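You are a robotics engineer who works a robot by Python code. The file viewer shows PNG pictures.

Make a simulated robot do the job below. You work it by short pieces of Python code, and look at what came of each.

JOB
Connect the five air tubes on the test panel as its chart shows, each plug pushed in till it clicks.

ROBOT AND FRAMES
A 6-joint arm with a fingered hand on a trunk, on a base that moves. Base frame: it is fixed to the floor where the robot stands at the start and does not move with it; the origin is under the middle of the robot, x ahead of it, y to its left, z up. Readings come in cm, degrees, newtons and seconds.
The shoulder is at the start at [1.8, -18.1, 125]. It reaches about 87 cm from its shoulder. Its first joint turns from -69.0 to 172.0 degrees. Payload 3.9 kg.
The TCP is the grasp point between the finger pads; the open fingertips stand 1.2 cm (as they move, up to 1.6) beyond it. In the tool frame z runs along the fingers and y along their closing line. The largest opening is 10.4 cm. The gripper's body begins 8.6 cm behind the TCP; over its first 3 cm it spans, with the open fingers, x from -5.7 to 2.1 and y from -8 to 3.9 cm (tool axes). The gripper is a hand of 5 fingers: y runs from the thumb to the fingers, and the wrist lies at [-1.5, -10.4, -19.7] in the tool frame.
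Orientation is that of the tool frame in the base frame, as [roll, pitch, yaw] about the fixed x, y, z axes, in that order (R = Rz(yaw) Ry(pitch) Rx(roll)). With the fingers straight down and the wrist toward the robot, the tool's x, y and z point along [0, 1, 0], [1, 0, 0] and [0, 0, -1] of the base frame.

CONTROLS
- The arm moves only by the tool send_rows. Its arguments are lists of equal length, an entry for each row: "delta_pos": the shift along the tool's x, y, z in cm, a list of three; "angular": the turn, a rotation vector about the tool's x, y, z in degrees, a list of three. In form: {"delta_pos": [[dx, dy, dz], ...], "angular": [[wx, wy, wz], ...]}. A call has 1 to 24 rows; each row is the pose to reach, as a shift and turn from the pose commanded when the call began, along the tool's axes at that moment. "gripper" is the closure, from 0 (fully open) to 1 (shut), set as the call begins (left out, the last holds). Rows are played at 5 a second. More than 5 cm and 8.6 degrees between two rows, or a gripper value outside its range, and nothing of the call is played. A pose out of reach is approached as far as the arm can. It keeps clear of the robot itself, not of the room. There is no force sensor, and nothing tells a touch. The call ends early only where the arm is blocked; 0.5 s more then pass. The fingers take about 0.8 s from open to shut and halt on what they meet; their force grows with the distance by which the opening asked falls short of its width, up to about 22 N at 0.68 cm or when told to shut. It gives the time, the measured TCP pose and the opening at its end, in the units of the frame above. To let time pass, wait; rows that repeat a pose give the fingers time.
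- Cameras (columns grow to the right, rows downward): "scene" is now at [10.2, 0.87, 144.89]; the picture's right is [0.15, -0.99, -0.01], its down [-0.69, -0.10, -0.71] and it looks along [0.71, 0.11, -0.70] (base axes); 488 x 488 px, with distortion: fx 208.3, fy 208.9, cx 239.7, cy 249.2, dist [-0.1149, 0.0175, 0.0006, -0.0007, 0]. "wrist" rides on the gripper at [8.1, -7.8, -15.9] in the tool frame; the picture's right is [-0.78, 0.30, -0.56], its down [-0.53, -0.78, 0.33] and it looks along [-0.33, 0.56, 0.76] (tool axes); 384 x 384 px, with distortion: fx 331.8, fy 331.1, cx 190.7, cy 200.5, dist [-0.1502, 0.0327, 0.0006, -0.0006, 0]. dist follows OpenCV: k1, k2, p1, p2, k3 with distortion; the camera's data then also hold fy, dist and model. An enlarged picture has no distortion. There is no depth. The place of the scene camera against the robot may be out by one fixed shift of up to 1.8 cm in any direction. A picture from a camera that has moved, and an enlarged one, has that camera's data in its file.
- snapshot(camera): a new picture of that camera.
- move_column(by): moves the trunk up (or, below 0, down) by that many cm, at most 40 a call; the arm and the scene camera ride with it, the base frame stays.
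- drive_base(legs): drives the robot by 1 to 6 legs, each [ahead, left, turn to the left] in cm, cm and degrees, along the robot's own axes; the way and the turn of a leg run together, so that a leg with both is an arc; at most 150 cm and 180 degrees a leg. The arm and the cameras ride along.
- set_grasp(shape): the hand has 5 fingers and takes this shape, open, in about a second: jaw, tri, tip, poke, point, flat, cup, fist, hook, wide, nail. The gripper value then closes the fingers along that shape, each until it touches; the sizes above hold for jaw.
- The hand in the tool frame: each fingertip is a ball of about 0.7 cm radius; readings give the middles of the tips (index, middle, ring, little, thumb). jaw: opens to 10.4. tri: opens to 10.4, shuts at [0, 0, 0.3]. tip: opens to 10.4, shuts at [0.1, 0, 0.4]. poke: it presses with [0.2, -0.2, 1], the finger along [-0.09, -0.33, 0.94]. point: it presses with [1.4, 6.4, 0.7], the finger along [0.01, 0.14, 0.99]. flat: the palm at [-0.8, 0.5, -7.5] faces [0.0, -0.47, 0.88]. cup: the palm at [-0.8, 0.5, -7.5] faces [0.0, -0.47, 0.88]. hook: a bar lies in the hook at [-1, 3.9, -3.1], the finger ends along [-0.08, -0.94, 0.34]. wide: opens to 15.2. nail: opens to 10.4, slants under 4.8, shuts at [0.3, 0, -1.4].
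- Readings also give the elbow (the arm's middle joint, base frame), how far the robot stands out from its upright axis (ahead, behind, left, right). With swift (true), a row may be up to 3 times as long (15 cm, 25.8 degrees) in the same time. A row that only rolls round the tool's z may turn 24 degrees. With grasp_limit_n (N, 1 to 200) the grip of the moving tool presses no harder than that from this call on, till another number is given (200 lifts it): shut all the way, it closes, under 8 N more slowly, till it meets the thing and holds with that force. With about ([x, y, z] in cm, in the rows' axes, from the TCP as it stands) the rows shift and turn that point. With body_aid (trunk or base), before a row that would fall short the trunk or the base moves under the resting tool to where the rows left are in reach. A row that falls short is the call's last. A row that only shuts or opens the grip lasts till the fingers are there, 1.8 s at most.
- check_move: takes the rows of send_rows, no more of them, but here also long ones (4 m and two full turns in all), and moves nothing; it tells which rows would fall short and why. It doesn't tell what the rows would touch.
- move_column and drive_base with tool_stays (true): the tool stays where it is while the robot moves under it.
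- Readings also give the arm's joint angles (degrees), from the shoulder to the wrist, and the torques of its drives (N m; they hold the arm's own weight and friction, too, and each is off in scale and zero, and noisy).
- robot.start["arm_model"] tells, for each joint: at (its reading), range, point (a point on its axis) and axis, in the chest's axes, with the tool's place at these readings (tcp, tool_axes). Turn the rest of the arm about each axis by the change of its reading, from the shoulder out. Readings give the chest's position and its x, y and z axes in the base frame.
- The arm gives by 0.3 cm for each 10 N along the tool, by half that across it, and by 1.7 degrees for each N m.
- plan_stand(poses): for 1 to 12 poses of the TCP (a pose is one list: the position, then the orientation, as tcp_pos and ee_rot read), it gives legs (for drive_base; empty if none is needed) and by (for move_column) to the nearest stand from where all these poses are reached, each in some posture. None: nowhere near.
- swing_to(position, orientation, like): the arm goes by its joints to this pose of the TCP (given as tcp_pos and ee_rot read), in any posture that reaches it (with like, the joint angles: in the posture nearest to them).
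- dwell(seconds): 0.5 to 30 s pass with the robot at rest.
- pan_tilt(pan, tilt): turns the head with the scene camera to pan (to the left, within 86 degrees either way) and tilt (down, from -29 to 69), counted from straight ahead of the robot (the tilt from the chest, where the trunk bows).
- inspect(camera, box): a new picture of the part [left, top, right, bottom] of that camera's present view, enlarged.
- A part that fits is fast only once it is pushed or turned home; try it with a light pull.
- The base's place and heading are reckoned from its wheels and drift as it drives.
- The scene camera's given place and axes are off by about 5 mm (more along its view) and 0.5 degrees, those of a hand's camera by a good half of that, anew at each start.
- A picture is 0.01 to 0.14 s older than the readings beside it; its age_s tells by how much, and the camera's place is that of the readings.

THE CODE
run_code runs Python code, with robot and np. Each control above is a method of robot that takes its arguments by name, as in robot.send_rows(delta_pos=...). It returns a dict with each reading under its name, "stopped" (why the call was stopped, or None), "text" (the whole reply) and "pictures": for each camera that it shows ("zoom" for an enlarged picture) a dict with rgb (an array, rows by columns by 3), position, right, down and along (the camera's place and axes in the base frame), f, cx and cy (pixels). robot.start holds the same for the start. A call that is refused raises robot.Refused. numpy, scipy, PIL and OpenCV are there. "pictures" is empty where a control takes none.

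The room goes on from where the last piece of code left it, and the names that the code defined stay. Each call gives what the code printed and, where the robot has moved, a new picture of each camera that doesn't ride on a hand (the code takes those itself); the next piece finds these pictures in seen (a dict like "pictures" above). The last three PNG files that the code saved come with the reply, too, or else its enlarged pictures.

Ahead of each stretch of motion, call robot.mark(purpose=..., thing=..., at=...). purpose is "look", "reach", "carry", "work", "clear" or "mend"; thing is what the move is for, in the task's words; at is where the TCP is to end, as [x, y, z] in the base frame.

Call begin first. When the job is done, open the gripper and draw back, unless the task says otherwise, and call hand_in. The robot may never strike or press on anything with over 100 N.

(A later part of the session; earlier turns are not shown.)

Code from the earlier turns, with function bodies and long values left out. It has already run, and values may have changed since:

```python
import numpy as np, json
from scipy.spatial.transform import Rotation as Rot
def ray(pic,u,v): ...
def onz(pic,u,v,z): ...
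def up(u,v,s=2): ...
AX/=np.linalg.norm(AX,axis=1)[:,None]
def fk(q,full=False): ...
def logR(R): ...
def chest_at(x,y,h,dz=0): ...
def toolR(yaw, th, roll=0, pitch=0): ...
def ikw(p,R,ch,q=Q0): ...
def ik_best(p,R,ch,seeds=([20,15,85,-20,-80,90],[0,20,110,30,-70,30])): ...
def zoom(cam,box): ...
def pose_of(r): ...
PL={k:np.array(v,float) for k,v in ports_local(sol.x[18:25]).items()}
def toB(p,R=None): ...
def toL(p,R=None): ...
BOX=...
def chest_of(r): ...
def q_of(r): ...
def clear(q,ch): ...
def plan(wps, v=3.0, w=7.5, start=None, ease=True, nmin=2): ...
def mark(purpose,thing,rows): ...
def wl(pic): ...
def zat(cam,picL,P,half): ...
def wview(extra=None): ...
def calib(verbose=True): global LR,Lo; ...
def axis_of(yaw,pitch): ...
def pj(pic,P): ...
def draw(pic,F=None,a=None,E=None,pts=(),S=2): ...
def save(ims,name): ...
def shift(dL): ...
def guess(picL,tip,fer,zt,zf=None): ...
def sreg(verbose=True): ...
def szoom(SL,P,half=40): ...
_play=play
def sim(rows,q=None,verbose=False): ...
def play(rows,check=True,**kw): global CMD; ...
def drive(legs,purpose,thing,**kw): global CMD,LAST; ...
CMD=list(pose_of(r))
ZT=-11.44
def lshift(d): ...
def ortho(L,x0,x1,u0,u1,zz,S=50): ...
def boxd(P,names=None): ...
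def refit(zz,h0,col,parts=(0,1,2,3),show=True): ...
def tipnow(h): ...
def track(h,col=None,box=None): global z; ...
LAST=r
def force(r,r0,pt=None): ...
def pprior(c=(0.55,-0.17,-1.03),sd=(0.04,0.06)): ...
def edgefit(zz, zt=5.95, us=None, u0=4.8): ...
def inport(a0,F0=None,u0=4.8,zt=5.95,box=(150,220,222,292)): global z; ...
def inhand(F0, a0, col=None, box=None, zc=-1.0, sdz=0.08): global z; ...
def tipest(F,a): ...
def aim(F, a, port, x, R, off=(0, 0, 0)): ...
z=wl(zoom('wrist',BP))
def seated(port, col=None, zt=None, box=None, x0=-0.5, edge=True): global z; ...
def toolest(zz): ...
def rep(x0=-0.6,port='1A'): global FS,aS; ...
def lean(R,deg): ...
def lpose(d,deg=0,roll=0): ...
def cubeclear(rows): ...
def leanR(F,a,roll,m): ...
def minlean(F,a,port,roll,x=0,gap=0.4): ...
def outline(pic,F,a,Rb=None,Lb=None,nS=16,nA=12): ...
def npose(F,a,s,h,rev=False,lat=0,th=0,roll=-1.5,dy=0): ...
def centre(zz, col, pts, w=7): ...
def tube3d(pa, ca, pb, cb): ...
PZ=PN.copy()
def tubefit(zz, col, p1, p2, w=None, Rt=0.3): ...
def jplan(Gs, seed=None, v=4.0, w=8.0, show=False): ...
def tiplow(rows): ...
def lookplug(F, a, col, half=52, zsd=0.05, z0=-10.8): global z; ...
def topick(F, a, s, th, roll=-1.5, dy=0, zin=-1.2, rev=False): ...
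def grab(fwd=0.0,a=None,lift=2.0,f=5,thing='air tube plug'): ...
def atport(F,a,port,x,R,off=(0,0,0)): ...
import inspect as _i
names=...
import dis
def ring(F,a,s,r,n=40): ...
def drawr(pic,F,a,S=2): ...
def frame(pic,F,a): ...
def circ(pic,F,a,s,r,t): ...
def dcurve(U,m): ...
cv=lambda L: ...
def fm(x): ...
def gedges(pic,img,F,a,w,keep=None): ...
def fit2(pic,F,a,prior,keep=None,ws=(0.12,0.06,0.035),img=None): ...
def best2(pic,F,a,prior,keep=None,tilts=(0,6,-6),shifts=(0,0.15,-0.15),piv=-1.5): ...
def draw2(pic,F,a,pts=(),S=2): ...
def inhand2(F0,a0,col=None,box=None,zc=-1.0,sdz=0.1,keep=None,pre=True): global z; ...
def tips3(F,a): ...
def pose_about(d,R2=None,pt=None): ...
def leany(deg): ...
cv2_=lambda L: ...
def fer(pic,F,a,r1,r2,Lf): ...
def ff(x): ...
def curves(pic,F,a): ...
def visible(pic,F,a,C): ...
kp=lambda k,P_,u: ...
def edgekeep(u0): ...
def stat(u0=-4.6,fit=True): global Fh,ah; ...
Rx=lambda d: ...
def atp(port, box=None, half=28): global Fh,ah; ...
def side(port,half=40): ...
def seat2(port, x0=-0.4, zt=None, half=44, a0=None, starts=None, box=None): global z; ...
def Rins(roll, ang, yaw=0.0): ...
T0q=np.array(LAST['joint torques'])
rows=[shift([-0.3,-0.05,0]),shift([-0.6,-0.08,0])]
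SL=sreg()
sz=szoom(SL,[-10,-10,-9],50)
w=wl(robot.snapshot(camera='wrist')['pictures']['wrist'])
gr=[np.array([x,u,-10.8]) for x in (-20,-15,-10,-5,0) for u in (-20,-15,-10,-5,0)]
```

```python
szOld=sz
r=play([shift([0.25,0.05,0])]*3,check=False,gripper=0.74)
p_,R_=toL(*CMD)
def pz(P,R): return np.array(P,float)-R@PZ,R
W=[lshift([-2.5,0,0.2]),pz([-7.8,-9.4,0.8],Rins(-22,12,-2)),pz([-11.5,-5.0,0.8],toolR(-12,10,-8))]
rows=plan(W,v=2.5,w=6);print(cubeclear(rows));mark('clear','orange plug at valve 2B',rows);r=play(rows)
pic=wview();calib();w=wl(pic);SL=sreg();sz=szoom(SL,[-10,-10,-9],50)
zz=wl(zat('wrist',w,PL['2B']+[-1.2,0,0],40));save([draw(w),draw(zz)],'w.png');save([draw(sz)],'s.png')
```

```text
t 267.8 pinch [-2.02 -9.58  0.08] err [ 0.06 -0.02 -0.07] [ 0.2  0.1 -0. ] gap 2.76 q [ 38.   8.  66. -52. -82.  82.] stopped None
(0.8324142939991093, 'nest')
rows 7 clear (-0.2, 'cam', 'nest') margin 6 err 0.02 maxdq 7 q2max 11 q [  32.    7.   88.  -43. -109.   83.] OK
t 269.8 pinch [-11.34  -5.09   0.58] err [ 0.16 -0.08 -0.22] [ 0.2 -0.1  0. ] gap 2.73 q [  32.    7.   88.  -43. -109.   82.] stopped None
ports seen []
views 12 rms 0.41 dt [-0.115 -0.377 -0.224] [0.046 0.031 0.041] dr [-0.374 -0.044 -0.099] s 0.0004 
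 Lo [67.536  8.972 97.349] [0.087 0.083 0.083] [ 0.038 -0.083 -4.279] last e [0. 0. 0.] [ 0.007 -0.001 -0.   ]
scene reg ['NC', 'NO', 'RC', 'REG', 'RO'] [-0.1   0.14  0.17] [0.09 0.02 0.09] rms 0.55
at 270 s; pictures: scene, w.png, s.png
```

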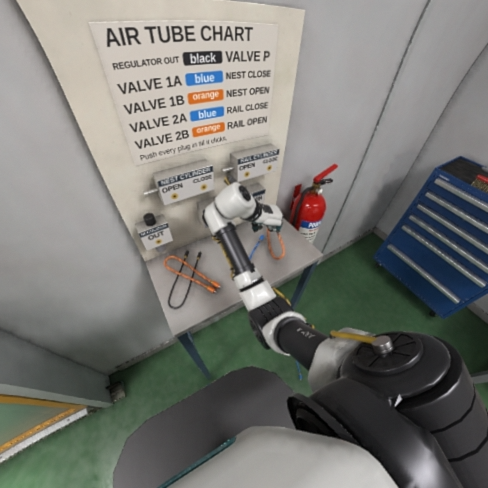

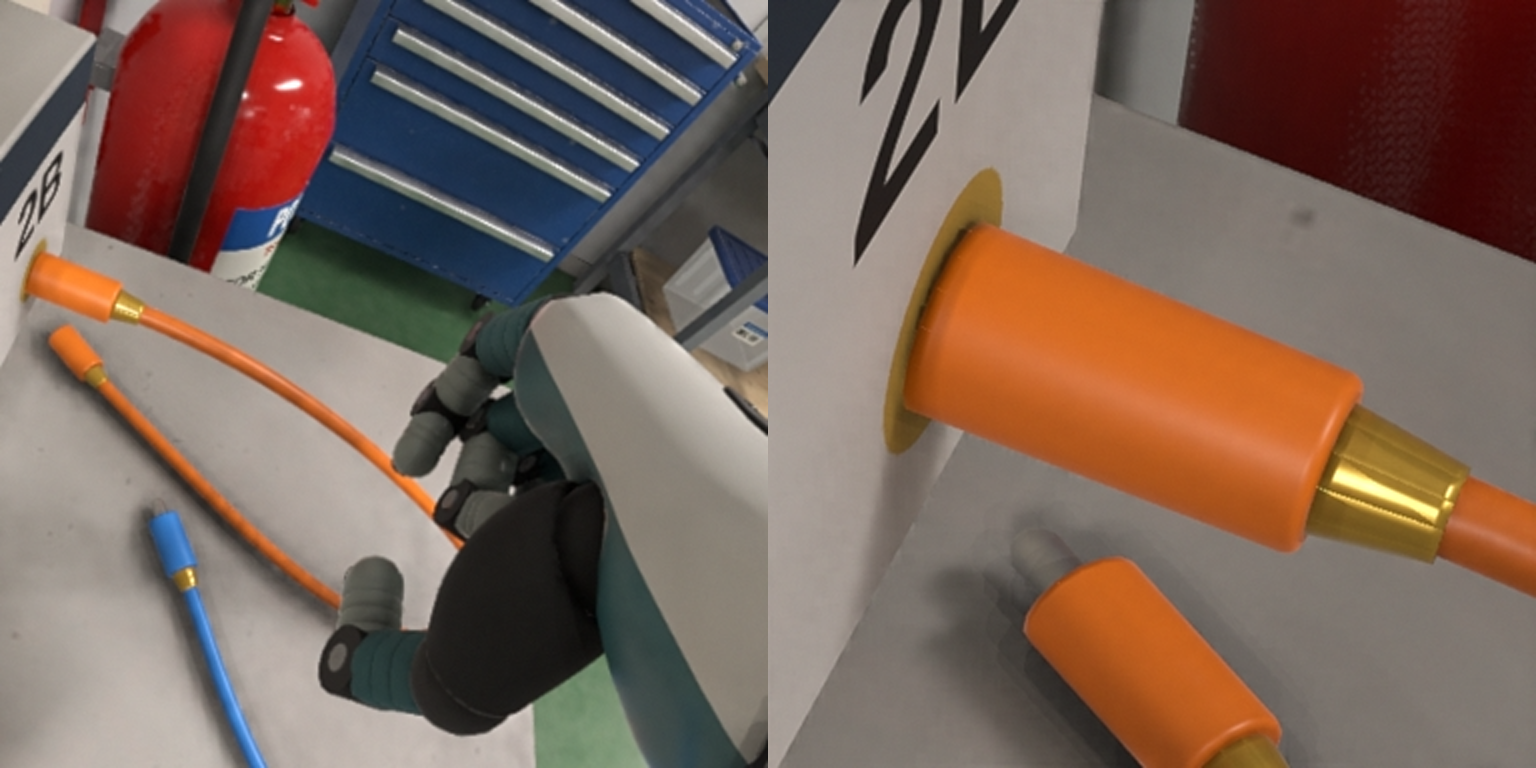

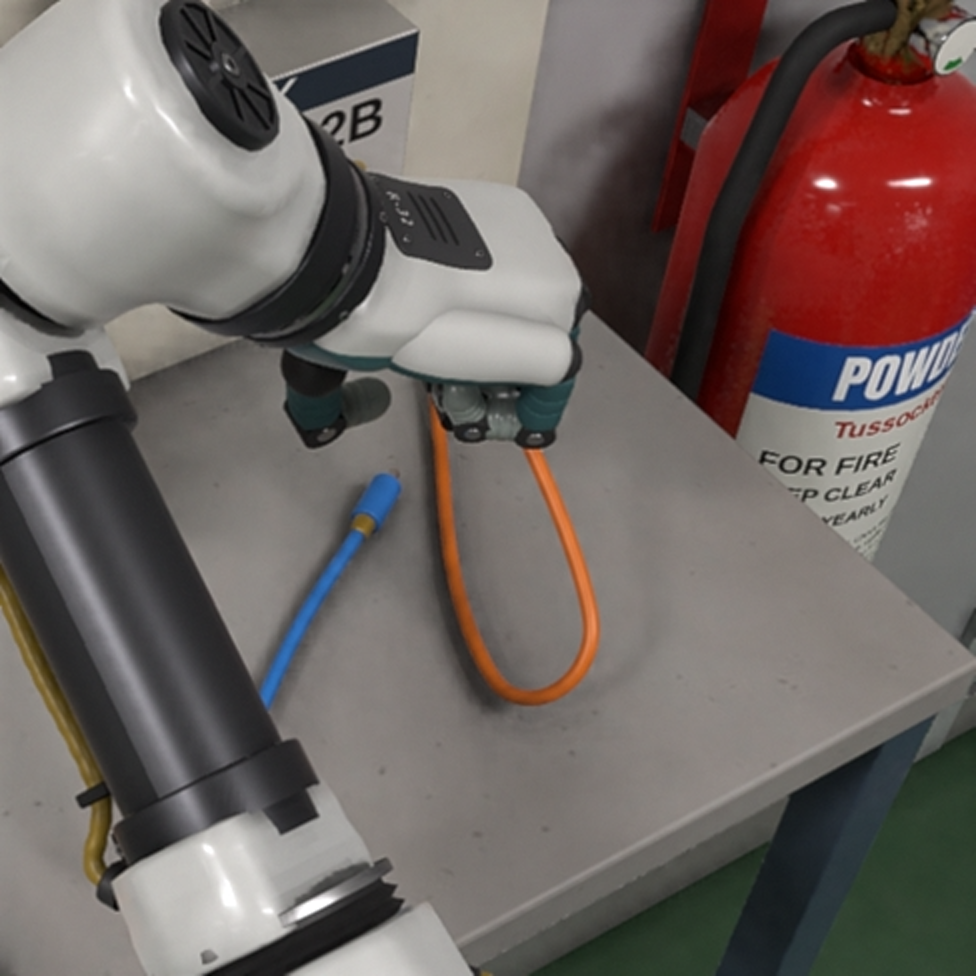

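```python
U2=lambda L:[up(*p) for p in L]
cw1=centre(w,'o',U2([(108,390),(170,455),(250,535),(330,598)]),5);cs1=centre(szOld,'o',U2([(437,385),(441,480),(453,580),(478,655),(510,693)]),8)
free=tube3d(w,cw1,szOld,cs1);print(free[::3].round(2))
cw2=centre(w,'o',U2([(150,317),(220,352),(300,403),(385,463)]),6);cs2=centre(szOld,'o',U2([(432,272),(480,355),(530,450),(575,550),(590,620)]),8)
print(tube3d(w,cw2,szOld,cs2)[::3].round(2))
print(np.array([onz(szOld,*c,ZT+0.3) for c in cs1[::3]]).round(1))
Fo,ao=lookplug(np.array([0.8,-15.7,-10.8]),axis_of(-35,0),'o');Fb,ab=lookplug(np.array([-6,-8.8,-10.8]),axis_of(-55,0),'b')
```

```text
[[ -2.89 -13.19 -10.2 ]
 [ -3.81 -12.58 -10.16]
 [ -4.71 -12.01 -10.16]
 [ -5.59 -11.43 -10.15]
 [ -6.48 -10.88 -10.18]
 [ -7.35 -10.32 -10.2 ]
 [ -8.22  -9.75 -10.16]
 [ -9.08  -9.2  -10.15]
 [ -9.94  -8.67 -10.16]
 [-10.79  -8.11 -10.04]
 [-11.64  -7.58  -9.91]
 [-12.48  -7.05  -9.74]
 [-13.35  -6.58  -9.57]]
[[ -6.46  -8.95   0.19]
 [ -7.24  -9.15  -0.28]
 [ -7.99  -9.11  -0.53]
 [ -8.77  -9.08  -0.8 ]
 [ -9.61  -9.1   -1.19]
 [-10.47  -9.09  -1.58]
 [-11.4   -9.09  -2.09]
 [-12.38  -9.08  -2.65]]
[[ -2.  -14.  -11.1]
 [ -3.3 -13.1 -11.1]
 [ -4.6 -12.3 -11.1]
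 [ -5.8 -11.5 -11.1]
 [ -7.  -10.8 -11.1]
 [ -8.1 -10.  -11.1]
 [ -9.3  -9.3 -11.1]
 [-10.4  -8.6 -11.1]
 [-11.5  -8.  -11.1]
 [-12.7  -7.4 -11.1]
 [-13.8  -6.9 -11.1]
 [-14.8  -6.5 -11.1]
 [-15.9  -6.2 -11.1]
 [-16.9  -6.1 -11.1]]
plug [  0.32 -15.78 -10.78] [-35.8   0.3] n 50 | tool F [11.75  6.29 13.38] [0.893 0.399 0.207] at pinch [ 0.3   1.16 10.72]
plug [ -6.38  -8.5  -10.81] [-56.6   1.3] n 48 | tool F [ 3.94  0.61 11.24] [0.689 0.698 0.195] at pinch [ 0.3  -3.07 10.21]
at 270 s; pictures: 853_zoom.png, 855_zoom.png
```

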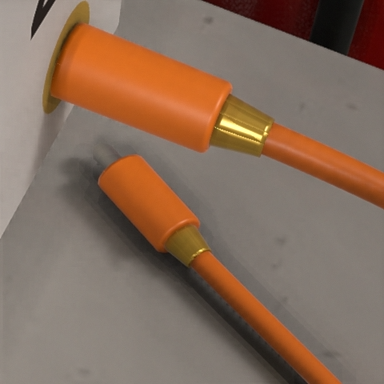

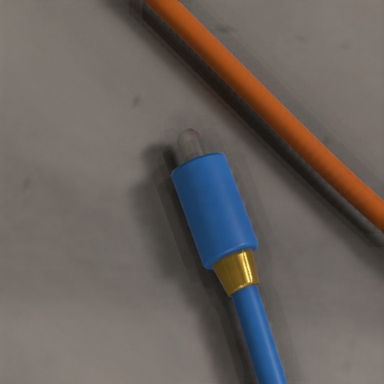

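```python
def addplug(k): BOX['plug'+k]=(PL[k]+[-3.3,-0.65,-0.65],PL[k]+[0,0.65,0.65])
addplug('1A');addplug('2B')
RT=toolR(-24,10,-11);Pt=np.array([-12.3,-7.55,-10.45]);PT=np.array([0.3,0.0,-1.15])
Gf=(Pt-RT@(PT+[0,0.4,0]),RT);Gh=(Gf[0]-2.2*RT[:,2],RT);Gm=(Gf[0]-8*RT[:,2]+[0,0.3,0],toolR(-20,12,-11))
rows=plan([Gm,Gh],v=2.5,w=6);print(cubeclear(rows+[toB(*Gf)]));sim(rows+[toB(*Gf)]);print([(Gf[0]+RT@np.array(t)-[0,0,ZT]).round(2) for t in([0.3,1.86,-1.3],[0.2,-1.7,-1.57])])
mark('reach','loose leg of the orange tube',rows);r=play(rows,gripper=0.79)
w=wl(robot.snapshot(camera='wrist')['pictures']['wrist']);zz=wl(zoom('wrist',[120,190,270,340]));save([draw(w),draw(zz,pts=[Pt+s*axis_of(-31,0) for s in(-2,-1,0,1,2)])],'w.png')
```

```text
(0.8857875342434092, 'valve')
Traceback (most recent call last):
  File "code49", line 8, in sim
    q2,er=ikw(p,R,ch,q);dq=max(dq,np.abs(q2-q).max());q=q2;cl=clear(q,ch);worst=min(worst,cl);mm=min(mm,margin(q));me=max(me,er);q2max=max(q2max,q[1])
          ~~~^^^^^^^^^^
  File "code6", line 37, in ikw
    def ikw(p,R,ch,q=Q0): return ik(ch[1].T@(np.array(p,float)-ch[0]),ch[1].T@R,q)
                                 ~~^^^^^^^^^^^^^^^^^^^^^^^^^^^^^^^^^^^^^^^^^^^^^^^
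  File "code6", line 20, in ik
    pp,RR,pts,axs=fk(q,True)
                  ~~^^^^^^^^
  File "code6", line 12, in fk
    pts.append(R@PT[i]+t);axs.append(R@AX[i])
               ~^~~~~~
ValueError: matmul: Input operand 1 does not have enough dimensions (has 0, gufunc core with signature (n?,k),(k,m?)->(n?,m?) requires 1)
at 270 s; pictures: none, as the robot has not moved
```

```python
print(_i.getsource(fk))
import builtins,types
used=set()
def gl(co):
    s={i.argval for i in dis.get_instructions(co) if i.opname=='LOAD_GLOBAL'}
    for k in co.co_consts:
        if isinstance(k,types.CodeType): s|=gl(k)
    return s
for n in names:
    f=globals()[n]
    if hasattr(f,'__code__'): used|=gl(f.__code__)
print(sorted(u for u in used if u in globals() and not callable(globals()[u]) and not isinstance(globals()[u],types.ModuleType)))
print(AX,[n for n in names if not hasattr(globals()[n],'__code__')])
```

```text
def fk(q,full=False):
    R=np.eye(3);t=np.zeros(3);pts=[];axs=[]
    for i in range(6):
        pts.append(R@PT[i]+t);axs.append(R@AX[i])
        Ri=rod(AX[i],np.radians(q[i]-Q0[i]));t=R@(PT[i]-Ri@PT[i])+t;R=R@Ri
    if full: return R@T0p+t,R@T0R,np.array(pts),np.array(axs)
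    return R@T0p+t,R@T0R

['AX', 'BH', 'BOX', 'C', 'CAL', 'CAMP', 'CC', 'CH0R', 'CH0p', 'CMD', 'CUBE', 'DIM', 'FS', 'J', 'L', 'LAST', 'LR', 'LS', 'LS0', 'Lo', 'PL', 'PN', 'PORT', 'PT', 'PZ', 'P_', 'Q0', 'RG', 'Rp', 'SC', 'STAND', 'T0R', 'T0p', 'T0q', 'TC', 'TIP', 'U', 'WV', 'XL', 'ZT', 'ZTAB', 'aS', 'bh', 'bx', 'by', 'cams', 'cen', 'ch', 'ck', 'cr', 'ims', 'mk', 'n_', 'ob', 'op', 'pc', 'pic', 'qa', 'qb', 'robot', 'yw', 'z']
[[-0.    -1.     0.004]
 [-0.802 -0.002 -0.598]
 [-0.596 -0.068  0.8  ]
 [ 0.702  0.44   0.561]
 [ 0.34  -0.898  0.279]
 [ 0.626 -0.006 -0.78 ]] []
at 270 s; pictures: none, as the robot has not moved
```

```python
PTU=PT.copy();PT=np.array(robot.start['arm_model']['point'])[[0,1,3,4,5,6]]
ch_=chest_of(LAST);p_,R_=fk(q_of(LAST));print('fk check',(ch_[1]@p_+ch_[0]-pose_of(LAST)[0]).round(2))
sim(rows+[toB(*Gf)]);print([(Gf[0]+RT@np.array(t)-[0,0,ZT]).round(2) for t in([0.3,1.86,-1.3],[0.2,-1.7,-1.57])])
mark('reach','loose leg of the orange tube',rows);r=play(rows,gripper=0.79)
w=wl(robot.snapshot(camera='wrist')['pictures']['wrist']);zz=wl(zoom('wrist',[120,190,270,340]));save([draw(w),draw(zz,pts=[Pt+s*axis_of(-31,0) for s in(-2,-1,0,1,2)])],'w.png')
```

```text
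fk check [-0.05  0.43  0.32]
rows 6 clear (0.1, 'cam', 'valve') margin 6 err 0.00 maxdq 7 q2max 7 q [  29.    7.   69.  -43. -102.  105.] OK
[array([-12.9 ,  -8.82,   1.41]), array([-11.59,  -5.53,   0.98])]
rows 5 clear (0.4, 'cam', 'valve') margin 6 err 0.00 maxdq 7 q2max 7 q [  29.    7.   72.  -44. -105.  102.] OK
t 271.2 pinch [-12.27  -6.71  -8.49] err [ 0.05 -0.08 -0.23] [ 0.2  0.3 -0.1] gap 2.1 q [  30.    6.   72.  -44. -105.  102.] stopped None
at 271 s; pictures: scene, w.png
```

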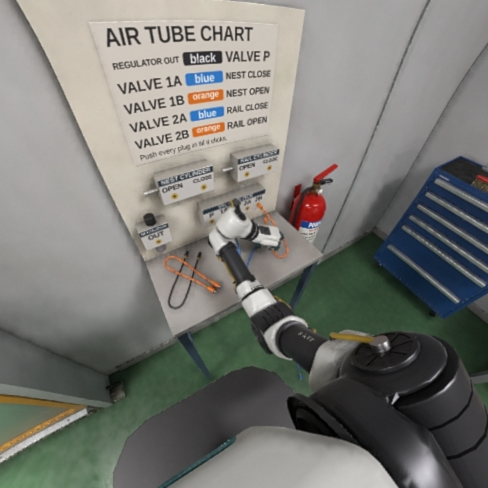

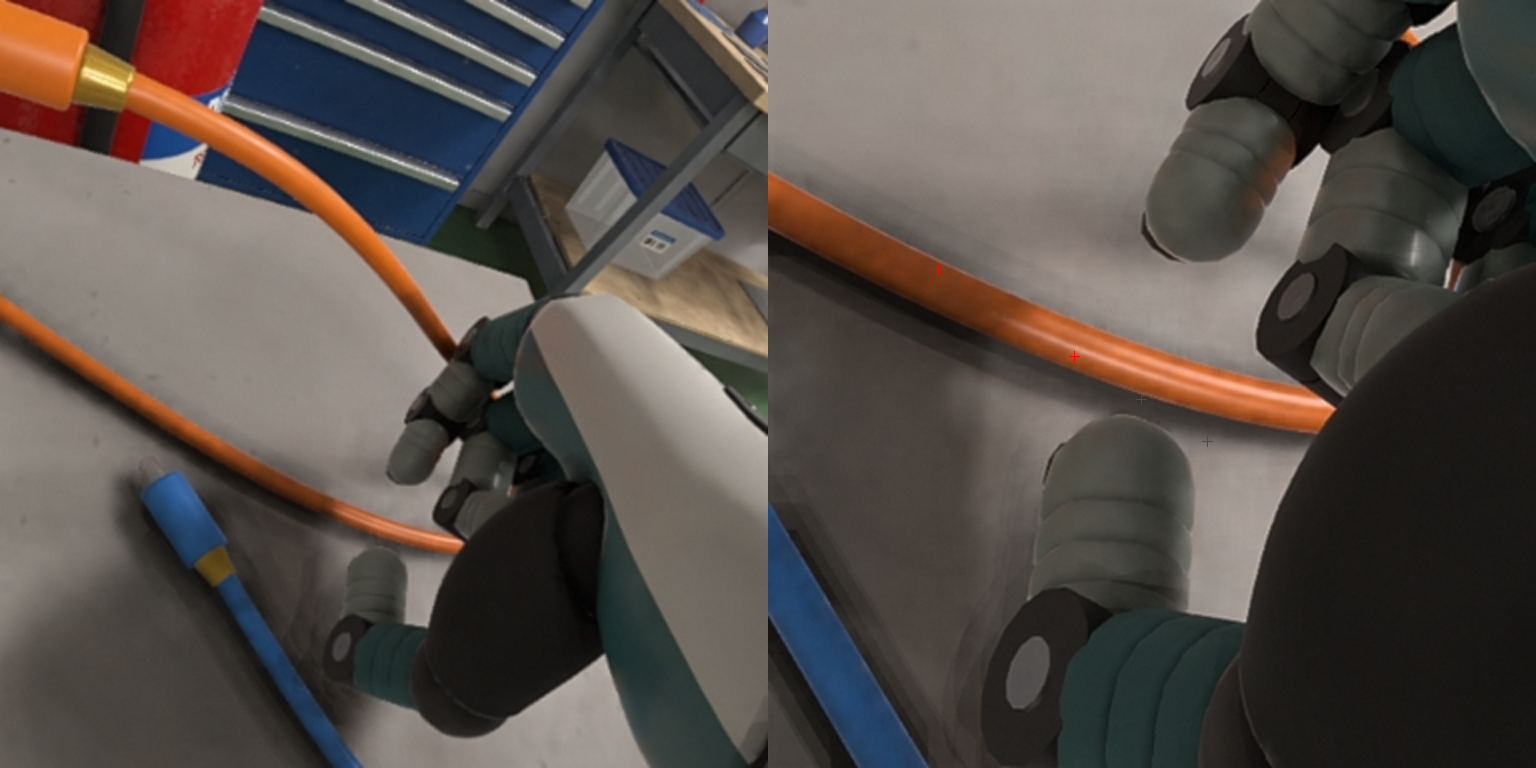

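```python
z6=wl(zoom('wrist',[150,235,214,299]));cc=centre(z6,'o',[pj(z6,Pt+s*axis_of(-27,0))[0] for s in(1.2,0,-1.2)],30)
P3,D3=tubefit(z6,'o',cc[0],cc[-1]);print(P3[::3].round(2),np.median(P3,0).round(2));save([draw(z6,pts=list(P3[::3]))],'z.png')
for zt in(-11.14,-10.8,-10.45): print(onz(z6,*cc[len(cc)//2],zt).round(2))
pt,Rt=toolest(z6);print('hand cam',(pt+Rt@PZ).round(2),[(pt+Rt@np.array(LAST['fingertips'][i])).round(2) for i in(0,4)])
```

```text
[[-11.62  -8.49 -11.21]
 [-12.18  -8.36 -11.31]
 [-12.72  -8.2  -11.34]
 [-13.21  -7.99 -11.26]
 [-13.76  -7.84 -11.27]] [-12.87  -8.12 -11.3 ]
[-12.77  -8.03 -11.14]
[-12.57  -7.85 -10.8 ]
[-12.37  -7.67 -10.45]
hand cam [-12.34  -6.74  -8.25] [array([-13.03,  -8.39,  -7.9 ]), array([-11.66,  -4.99,  -8.49])]
at 271 s; pictures: z.png
```

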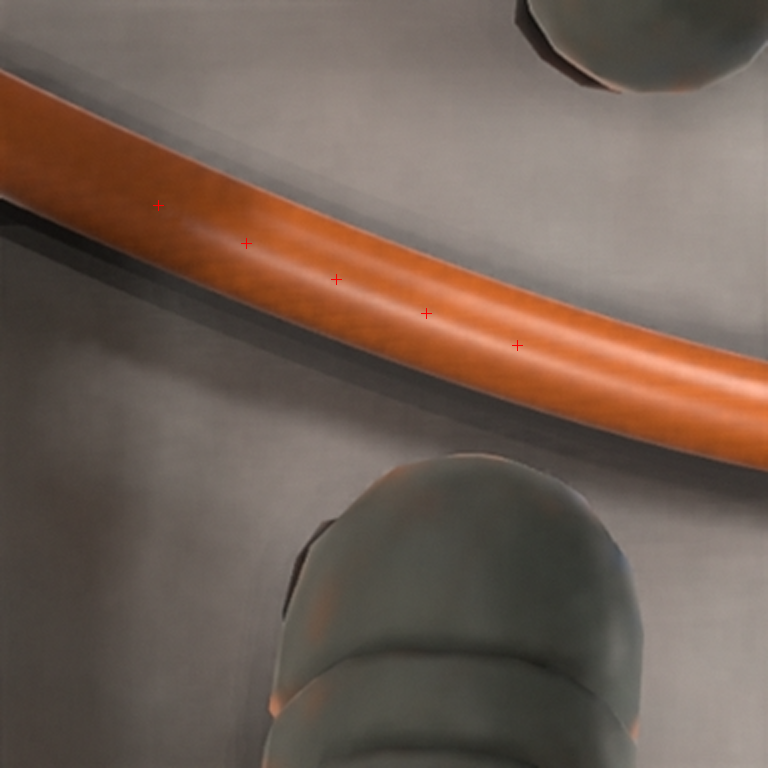

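```python
RT=toolR(-19,8,-3.5);Gf=pz([-12.75,-7.85,ZT+0.82],RT);rows=plan([Gf],v=0.9,w=4);print(cubeclear(rows),tiplow(rows));r=play(rows+[rows[-1]],check=False)
zz=wl(zoom('wrist',[120,190,270,340]));pt,Rt=toolest(zz);print('hand cam',(pt+Rt@PZ).round(2),[(pt+Rt@np.array(LAST['fingertips'][i])).round(2) for i in(0,4)]);save([draw(zz,pts=[pt+Rt@np.array([0.3+s,0.05,-0.85]) for s in(-1,0,1)])],'w.png')
```

```text
(1.569669233604178, 'valve') 0.82
t 272.7 pinch [-12.68  -7.85 -10.61] err [0.08 0.   0.01] [-0.1 -0.1 -0.2] gap 2.3 q [  27.   10.   76.  -33. -103.   99.] stopped None
hand cam [-12.73  -7.77 -10.5 ] [array([-13.46,  -9.55, -10.32]), array([-12.22,  -6.03, -10.44])]
at 273 s; pictures: scene, w.png
```

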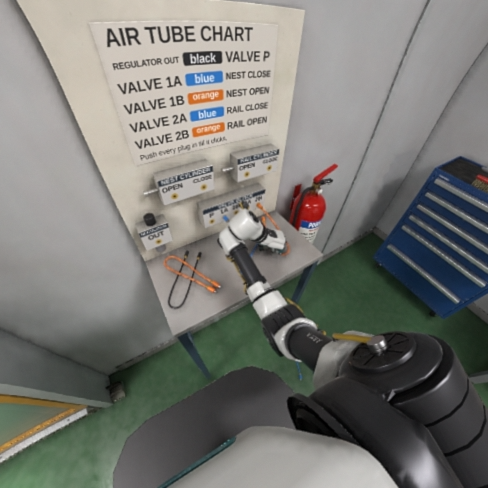

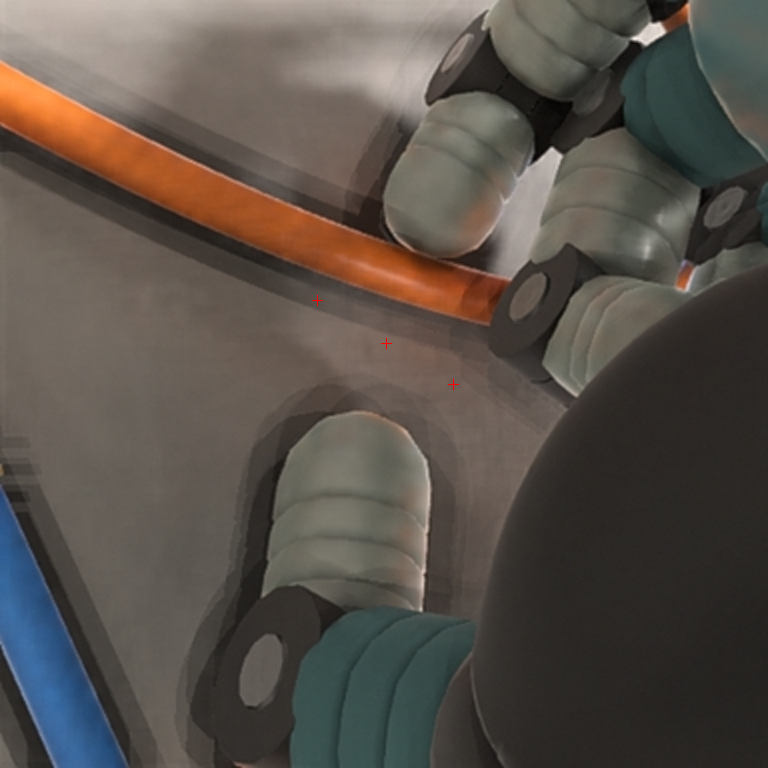

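```python
r=play([shift([-0.1,-0.3,-0.05]),shift([-0.1,-0.3,-0.2])],check=False)
r=grab(lift=2.0,f=5,thing='loose leg of the orange tube')
w=wl(robot.snapshot(camera='wrist')['pictures']['wrist']);zz=wl(zoom('wrist',[120,190,270,340]));pt,Rt=toolest(zz);save([draw(w),draw(zz,pts=[pt+Rt@np.array([0.3+s,-0.1,-1.0]) for s in(-1,0,1)])],'w.png')
```

```text
t 273.4 pinch [-12.85  -8.18 -10.55] err [ 0.01 -0.03  0.27] [-0.1 -0.2 -0.2] gap 2.16 q [  27.   11.   77.  -32. -103.   99.] stopped None
t 275.7 pinch [-12.91  -8.23 -10.57] err [-0.06 -0.09  0.25] [-0.2 -0.2 -0.3] gap 0.0 q [  26.   11.   76.  -32. -103.   99.] stopped None
t 276.9 pinch [-12.87  -8.04  -8.9 ] err [-0.02  0.11 -0.08] [-0.2 -0.2 -0.3] gap 0.0 q [  27.   11.   79.  -33. -105.   98.] stopped None
[[0.38, 0.48, -1.18], [0.28, -1.19, -1.53]]
at 277 s; pictures: scene, w.png
```

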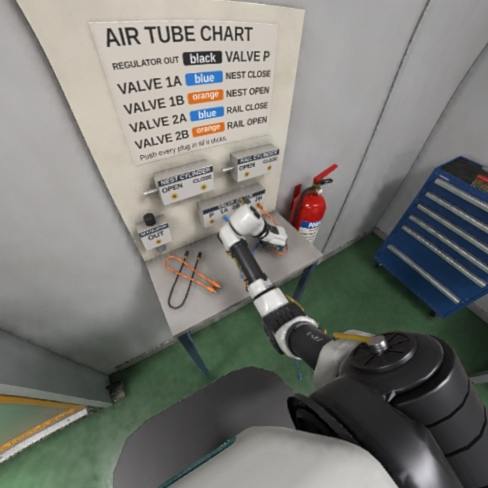

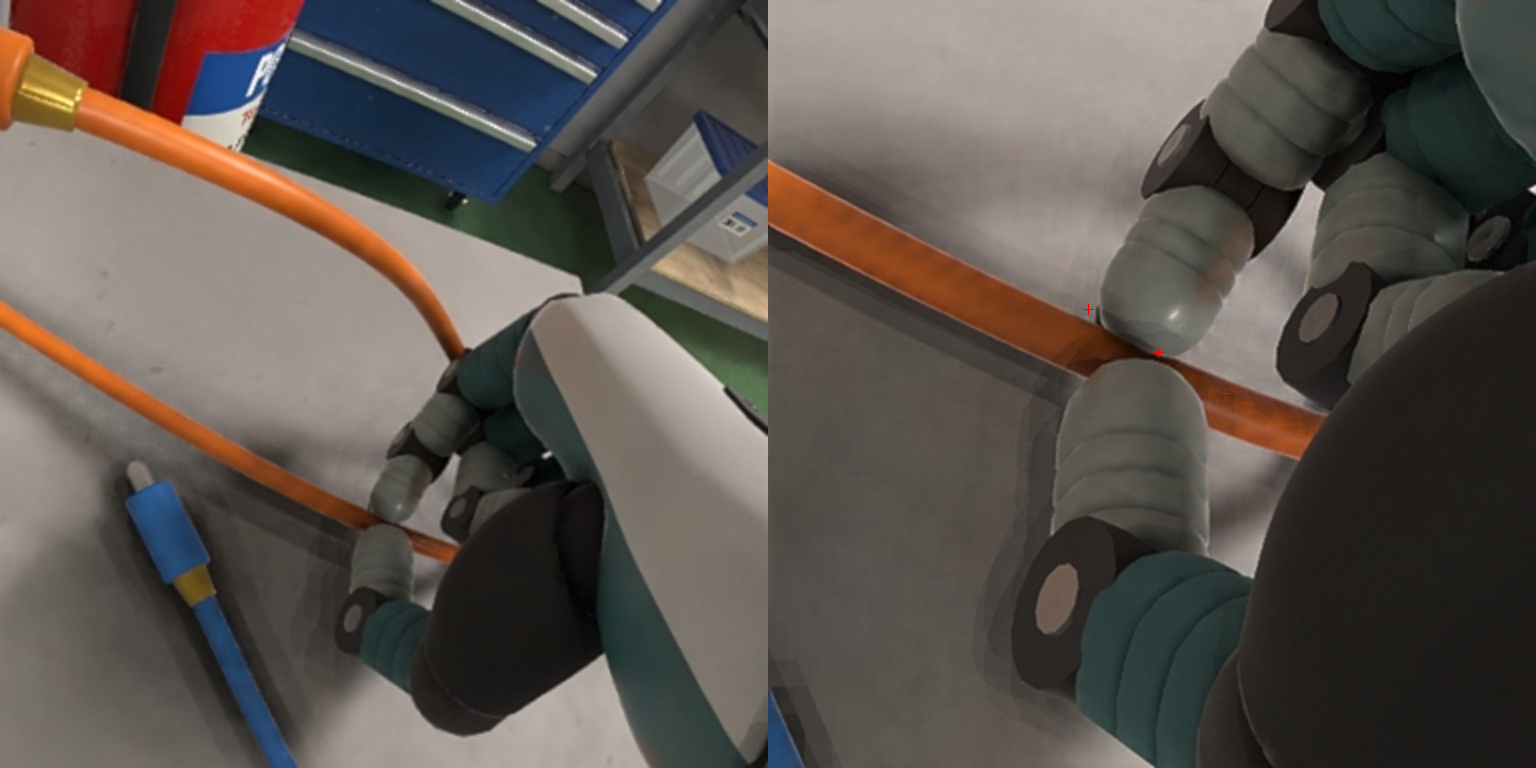

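```python
W=[pz([-16.5,-9.0,-5.5],toolR(-14,14,-3)),pz([-21.0,-12.0,-2.5],toolR(5,22,-3))]
rows=plan(W,v=2.5,w=6);q=sim(rows,verbose=True)
for G in (pz([-22,-13,-3],toolR(45,20,-3)),pz([-22.3,-13,-5],toolR(88,12,-3)),pz([-22.3,-13,-10.5],toolR(88,5,-3)),pz([-22,0,-10.7],toolR(88,5,-3))): print(ik_best(*toB(*G),chest_of(LAST),seeds=[q]))
```

```text
[-13.9  -8.4  -9.2] [  25.   13.   84.  -31. -105.   96.] 0.0 (np.float64(3.7), 'cam', 'valve')
[-15.6  -8.8  -7.6] [  20.   15.   93.  -29. -106.   95.] 0.0 (np.float64(6.2), 'cam', 'rail')
[-17.2  -9.4  -6.3] [  15.   19.  102.  -24. -106.   94.] 0.0 (np.float64(9.2), 'cam', 'rail')
[-18.5 -10.1  -5.3] [  10.   24.  109.  -18. -104.   95.] 0.0 (np.float64(10.1), 'little', 'table')
[-19.6 -10.8  -4.5] [   3.   31.  115.  -10. -102.   98.] 0.01 (np.float64(10.7), 'little', 'table')
[-20.5 -11.7  -4. ] [ -5.  42. 120.  -1. -96. 104.] 0.0 (np.float64(11.0), 'little', 'table')
[-20.8 -12.1  -3.8] [ -9.  47. 122.   3. -93. 109.] 0.01 (np.float64(11.1), 'little', 'table')
rows 7 clear (3.7, 'cam', 'valve') margin 9 err 0.01 maxdq 10 q2max 47 q [ -9.  47. 122.   3. -93. 109.] OK
(array([-30.507,  77.458, 127.049,  42.617, -45.869,  84.013]), np.float64(18.64361863133373))
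(array([-13.635,  71.747, 110.32 ,  78.714, -41.217,  11.906]), np.float64(9.680331322966527))
(array([-41.505,  84.84 , 103.133,  36.955, -12.401,  52.936]), np.float64(1.5980123406711846))
(array([-22.125,  52.567, 123.077,  29.388, -50.794,  35.117]), np.float64(0.011396297523992762))
at 277 s; pictures: none, as the robot has not moved
```

```python
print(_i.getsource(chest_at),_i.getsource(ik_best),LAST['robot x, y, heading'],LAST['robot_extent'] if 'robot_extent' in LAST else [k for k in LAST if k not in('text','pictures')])
def pathq(poses,ch,q):
    out=[];prev=poses[0]
    for G in poses[1:]:
        for s in np.linspace(0,1,9)[1:]:
            p=prev[0]+(G[0]-prev[0])*s;R=Rot.from_rotvec(logR(G[1]@prev[1].T)*s).as_matrix()@prev[1];q,er=ikw(*toB(p,R),ch,q)
            if er>0.2: return out+['fail']
        out.append(q.round(0).astype(int).tolist());prev=G
    return out
cur=toL(*CMD);FF=np.array([2.2,-0.12,-1.0]);aa=np.array([1,0,0.])
seq=[cur,pz([-16.5,-9,-5.5],toolR(-10,14,-3)),pz([-21,-12,-2.5],toolR(15,20,-3)),pz([-22,-12.5,-3],toolR(50,18,-3)),pz([-22.3,-12.5,-10.5],toolR(88,5,-3)),pz([-22,0,-10.7],toolR(88,5,-3)),pz([-18,-2,3],toolR(45,10,-3)),pz([-9,-4,14],Rins(0,15,-2)),pz([-2,-4,14],Rins(0,15,-2))]
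bx,by,bh=LAST['robot x, y, heading']
for dx,dy in((0,0),(-5,0),(-10,0),(-5,-8),(-10,-8),(0,-8),(-5,-15)):
    ch_=chest_at(bx+dx,by+dy,bh);q,er=ik_best(*toB(*cur),ch_,seeds=[q_of(LAST)]);print(dx,dy,q.round(0),round(er,1));print('    ',pathq(seq,ch_,q))
```

```text
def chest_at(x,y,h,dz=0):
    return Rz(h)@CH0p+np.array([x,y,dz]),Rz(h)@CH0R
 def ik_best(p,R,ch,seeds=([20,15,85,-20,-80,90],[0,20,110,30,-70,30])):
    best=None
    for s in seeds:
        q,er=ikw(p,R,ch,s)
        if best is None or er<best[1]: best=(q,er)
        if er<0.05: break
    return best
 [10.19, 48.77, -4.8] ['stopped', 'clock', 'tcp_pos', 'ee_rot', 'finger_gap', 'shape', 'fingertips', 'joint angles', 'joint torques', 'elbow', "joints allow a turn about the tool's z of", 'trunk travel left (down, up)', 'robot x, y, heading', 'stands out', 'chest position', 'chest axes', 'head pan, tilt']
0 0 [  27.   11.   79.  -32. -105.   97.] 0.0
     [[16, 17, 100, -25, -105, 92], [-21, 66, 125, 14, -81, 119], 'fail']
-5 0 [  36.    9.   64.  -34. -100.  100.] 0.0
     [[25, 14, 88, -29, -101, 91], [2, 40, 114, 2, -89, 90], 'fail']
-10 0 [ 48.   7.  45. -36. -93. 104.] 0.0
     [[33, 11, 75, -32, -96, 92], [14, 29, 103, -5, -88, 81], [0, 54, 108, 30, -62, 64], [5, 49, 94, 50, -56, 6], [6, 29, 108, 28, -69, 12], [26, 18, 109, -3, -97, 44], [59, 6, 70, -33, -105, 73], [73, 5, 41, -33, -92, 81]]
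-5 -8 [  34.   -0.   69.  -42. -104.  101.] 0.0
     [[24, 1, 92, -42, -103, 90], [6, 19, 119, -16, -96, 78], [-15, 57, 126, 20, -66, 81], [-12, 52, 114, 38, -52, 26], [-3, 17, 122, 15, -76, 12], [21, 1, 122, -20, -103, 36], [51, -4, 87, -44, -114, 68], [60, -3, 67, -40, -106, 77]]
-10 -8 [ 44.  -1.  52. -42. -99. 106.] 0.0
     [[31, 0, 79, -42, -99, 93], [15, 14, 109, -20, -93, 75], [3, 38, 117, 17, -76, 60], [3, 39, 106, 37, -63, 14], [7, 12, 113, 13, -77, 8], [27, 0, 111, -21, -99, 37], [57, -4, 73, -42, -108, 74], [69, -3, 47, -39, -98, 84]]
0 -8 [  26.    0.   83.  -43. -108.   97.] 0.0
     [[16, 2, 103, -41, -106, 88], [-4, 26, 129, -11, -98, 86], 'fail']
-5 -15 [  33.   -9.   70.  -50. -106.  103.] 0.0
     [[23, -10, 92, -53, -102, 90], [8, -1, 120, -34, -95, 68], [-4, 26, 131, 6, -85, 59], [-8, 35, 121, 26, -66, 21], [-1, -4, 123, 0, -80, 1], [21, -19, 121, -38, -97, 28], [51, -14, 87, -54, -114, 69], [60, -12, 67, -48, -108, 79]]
at 277 s; pictures: none, as the robot has not moved
```

```python
rows=plan([pz([-13.2,-7.8,-4.0],toolR(-15,17,-3))],v=2,w=5);mark('carry','loose leg of the orange tube',rows);r=play(rows)
w1=wl(robot.snapshot(camera='wrist')['pictures']['wrist'])
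r=drive([[-9,-5,0]],'carry','loose leg of the orange tube')
SL=sreg();sz=szoom(SL,[-13,-6,-8],55);w=wl(robot.snapshot(camera='wrist')['pictures']['wrist']);print(toL(CMD[0]+CMD[1]@PZ));save([draw(w1),draw(w)],'w.png');save([draw(sz)],'s.png')
```

```text
rows 4 clear (2.9, 'cam', 'valve') margin 10 err 0.01 maxdq 5 q2max 13 q [  23.   13.   93.  -31. -104.   95.] OK
t 278.2 pinch [-13.21  -7.78  -4.02] err [-0.02  0.02 -0.02] [-0.   0.4 -0.3] gap 0.0 q [  23.   12.   93.  -32. -105.   95.] stopped None
t 280.1 [0.68, 44.7, -4.9] None gap 0.0
scene reg ['1B', '2A', 'NC', 'NO', 'P', 'RC', 'REG', 'RO'] [-0.06  0.11  0.16] [0.08 0.02 0.1 ] rms 0.42
[-22.142 -12.808  -4.009]
at 280 s; pictures: scene, w.png, s.png
```

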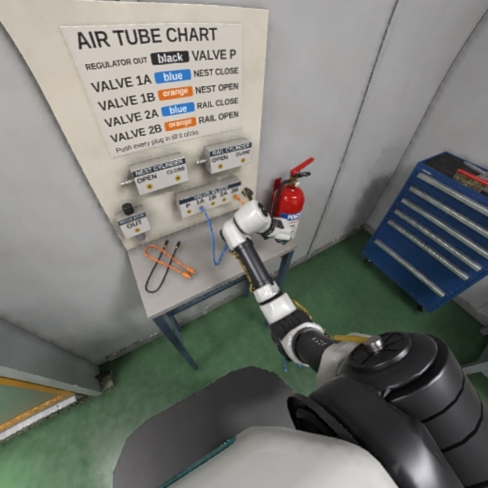

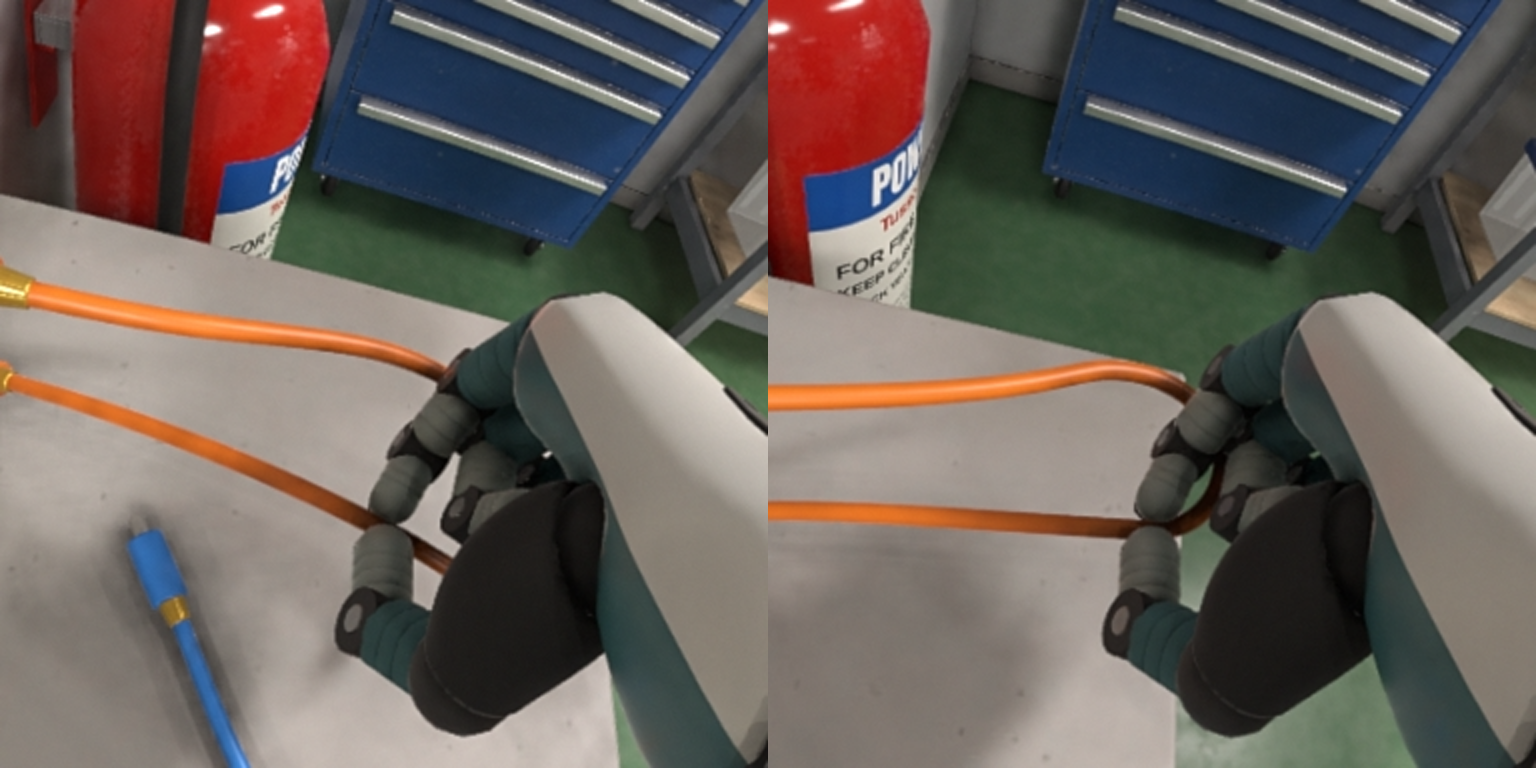

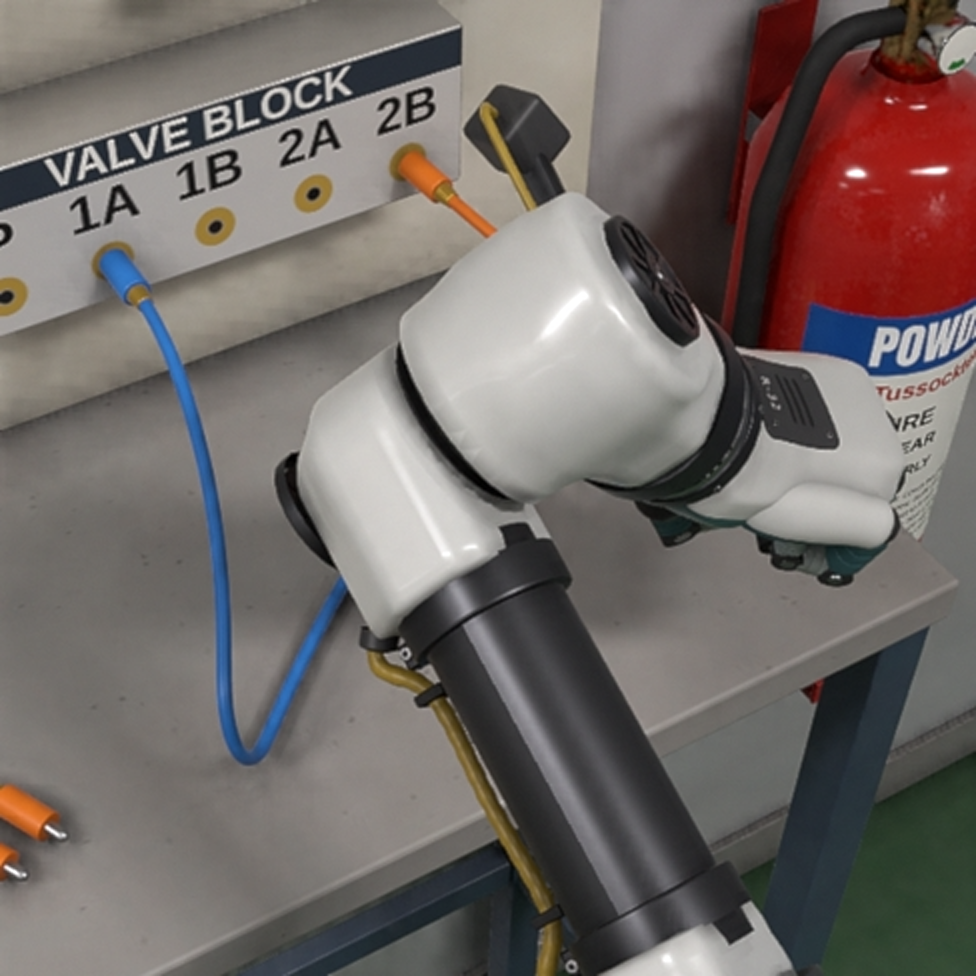

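```python
print(toL(*pose_of(LAST))[0],w['position'],[LAST['fingertips'][i] for i in(0,4)])
def seg3(w,col,p1,p2,half=32):
    m=(np.array(p1)+np.array(p2))/2;m=np.clip(m,half,384-half);zz=wl(zoom('wrist',[int(m[0]-half),int(m[1]-half),int(m[0]+half),int(m[1]+half)]))
    q=[pj(zz,w['position']+20*ray(w,*p)[1])[0] for p in(p1,p2)];cc=centre(zz,col,q,45);P3,D3=tubefit(zz,col,cc[0],cc[-1],w=1.0*zz['f']/20);return np.median(P3,0)
for p1,p2 in(((8,254),(50,256)),((60,257),(110,259)),((120,260),(165,263)),((8,199),(50,198)),((60,197),(110,194)),((125,192),(160,187))): print(seg3(w,'o',p1,p2).round(1))
sz=szoom(SL,[-8,-8,-9],30);save([draw(sz)],'s.png')
```

```text
[-22.073 -12.898  -5.338] [-16.544  -5.377  12.122] [[0.38, 0.48, -1.18], [0.28, -1.19, -1.53]]
[-12.9 -12.6  -7.9]
[-16.2 -12.6  -6.5]
[-19.4 -12.6  -5.5]
[-13.2 -13.2  -2. ]
[-15.6 -14.2  -2.4]
[-18.5 -15.8  -3. ]
at 280 s; pictures: s.png
```

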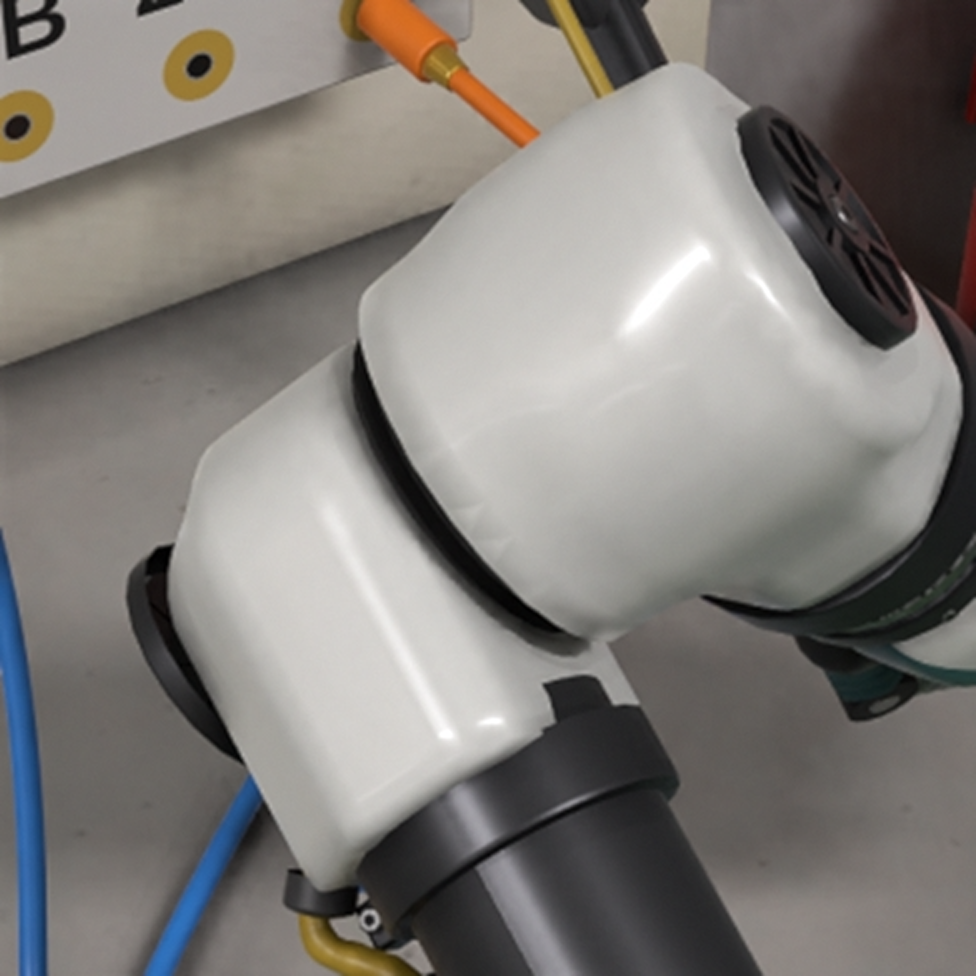

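```python
W=[pz([-21.5,-12.5,0.5],toolR(0,15,-3)),pz([-21.0,-12.5,2.0],toolR(45,10,-3)),pz([-21.5,-12.5,0.5],toolR(90,5,-3))]
rows=plan(W,v=2.5,w=7);q=sim(rows,verbose=True)
```

```text
[-21.9 -12.8  -3.9] [  23.   14.   95.  -29. -104.   91.] 0.0 (np.float64(11.7), 'little', 'table')
[-21.6 -12.6  -1.7] [  24.   16.   99.  -26. -105.   84.] 0.0 (np.float64(13.9), 'little', 'table')
[-21.4 -12.6  -0.7] [  24.   17.  102.  -22. -105.   79.] 0.0 (np.float64(14.9), 'little', 'table')
[-21.3 -12.6  -0.3] [  23.   20.  104.  -18. -103.   74.] 0.0 (np.float64(15.4), 'little', 'table')
[-21.2 -12.6   0. ] [  21.   22.  107.  -12. -102.   70.] 0.0 (np.float64(15.7), 'little', 'table')
[-21.1 -12.6   0.3] [  20.   25.  109.   -7. -100.   67.] 0.0 (np.float64(16.1), 'little', 'table')
[-21.1 -12.6   0.5] [ 19.  29. 110.  -1. -98.  64.] 0.0 (np.float64(16.3), 'little', 'table')
[-21.  -12.6   0.6] [ 17.  32. 112.   5. -95.  61.] 0.0 (np.float64(16.5), 'little', 'table')
[-21.  -12.6   0.7] [ 15.  36. 113.  11. -92.  58.] 0.0 (np.float64(16.2), 'pip', 'plug2B')
[-21.  -12.6   0.7] [ 13.  40. 114.  18. -89.  55.] 0.0 (np.float64(15.9), 'pip', 'plug2B')
[-21.  -12.6   0.6] [ 11.  44. 114.  24. -84.  51.] 0.0 (np.float64(15.6), 'pip', 'plug2B')
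[-21.1 -12.6   0.5] [ 10.  48. 114.  30. -80.  48.] 0.0 (np.float64(15.3), 'pip', 'plug2B')
[-21.1 -12.6   0.3] [  8.  52. 114.  35. -75.  43.] 0.0 (np.float64(15.1), 'pip', 'plug2B')
[-21.2 -12.6   0. ] [  7.  55. 113.  41. -70.  37.] 0.0 (np.float64(14.9), 'pip', 'plug2B')
[-21.3 -12.7  -0.3] [  6.  58. 112.  47. -67.  30.] 0.0 (np.float64(14.8), 'pip', 'plug2B')
[-21.4 -12.7  -0.6] [  6.  59. 110.  53. -64.  23.] 0.0 (np.float64(14.8), 'little', 'ext')
[-21.4 -12.7  -0.8] [  6.  60. 109.  55. -64.  19.] 0.0 (np.float64(14.7), 'little', 'ext')
rows 17 clear (11.7, 'little', 'table') margin 10 err 0.00 maxdq 8 q2max 60 q [  6.  60. 109.  55. -64.  19.] OK
at 280 s; pictures: none, as the robot has not moved
```

```python
mark('carry','loose leg of the orange tube',rows);r=play(rows)
SL=sreg();sz=szoom(SL,[-16,-4,-8],55);w=wl(robot.snapshot(camera='wrist')['pictures']['wrist']);save([draw(w),draw(sz)],'w.png')
```

```text
rows 17 clear (11.7, 'little', 'table') margin 10 err 0.00 maxdq 8 q2max 60 q [  6.  60. 109.  55. -64.  19.] OK
t 284.1 pinch [-21.63 -12.38   0.52] err [-0.12  0.13  0.02] [ 0.2 -0.3 -0.1] gap 0.0 q [  6.  59. 111.  54. -65.  20.] stopped None
scene reg ['1B', '2A', 'NC', 'NO', 'P', 'RC', 'REG', 'RO'] [-0.06  0.14  0.18] [0.06 0.04 0.12] rms 0.53
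at 285 s; pictures: scene, w.png
```

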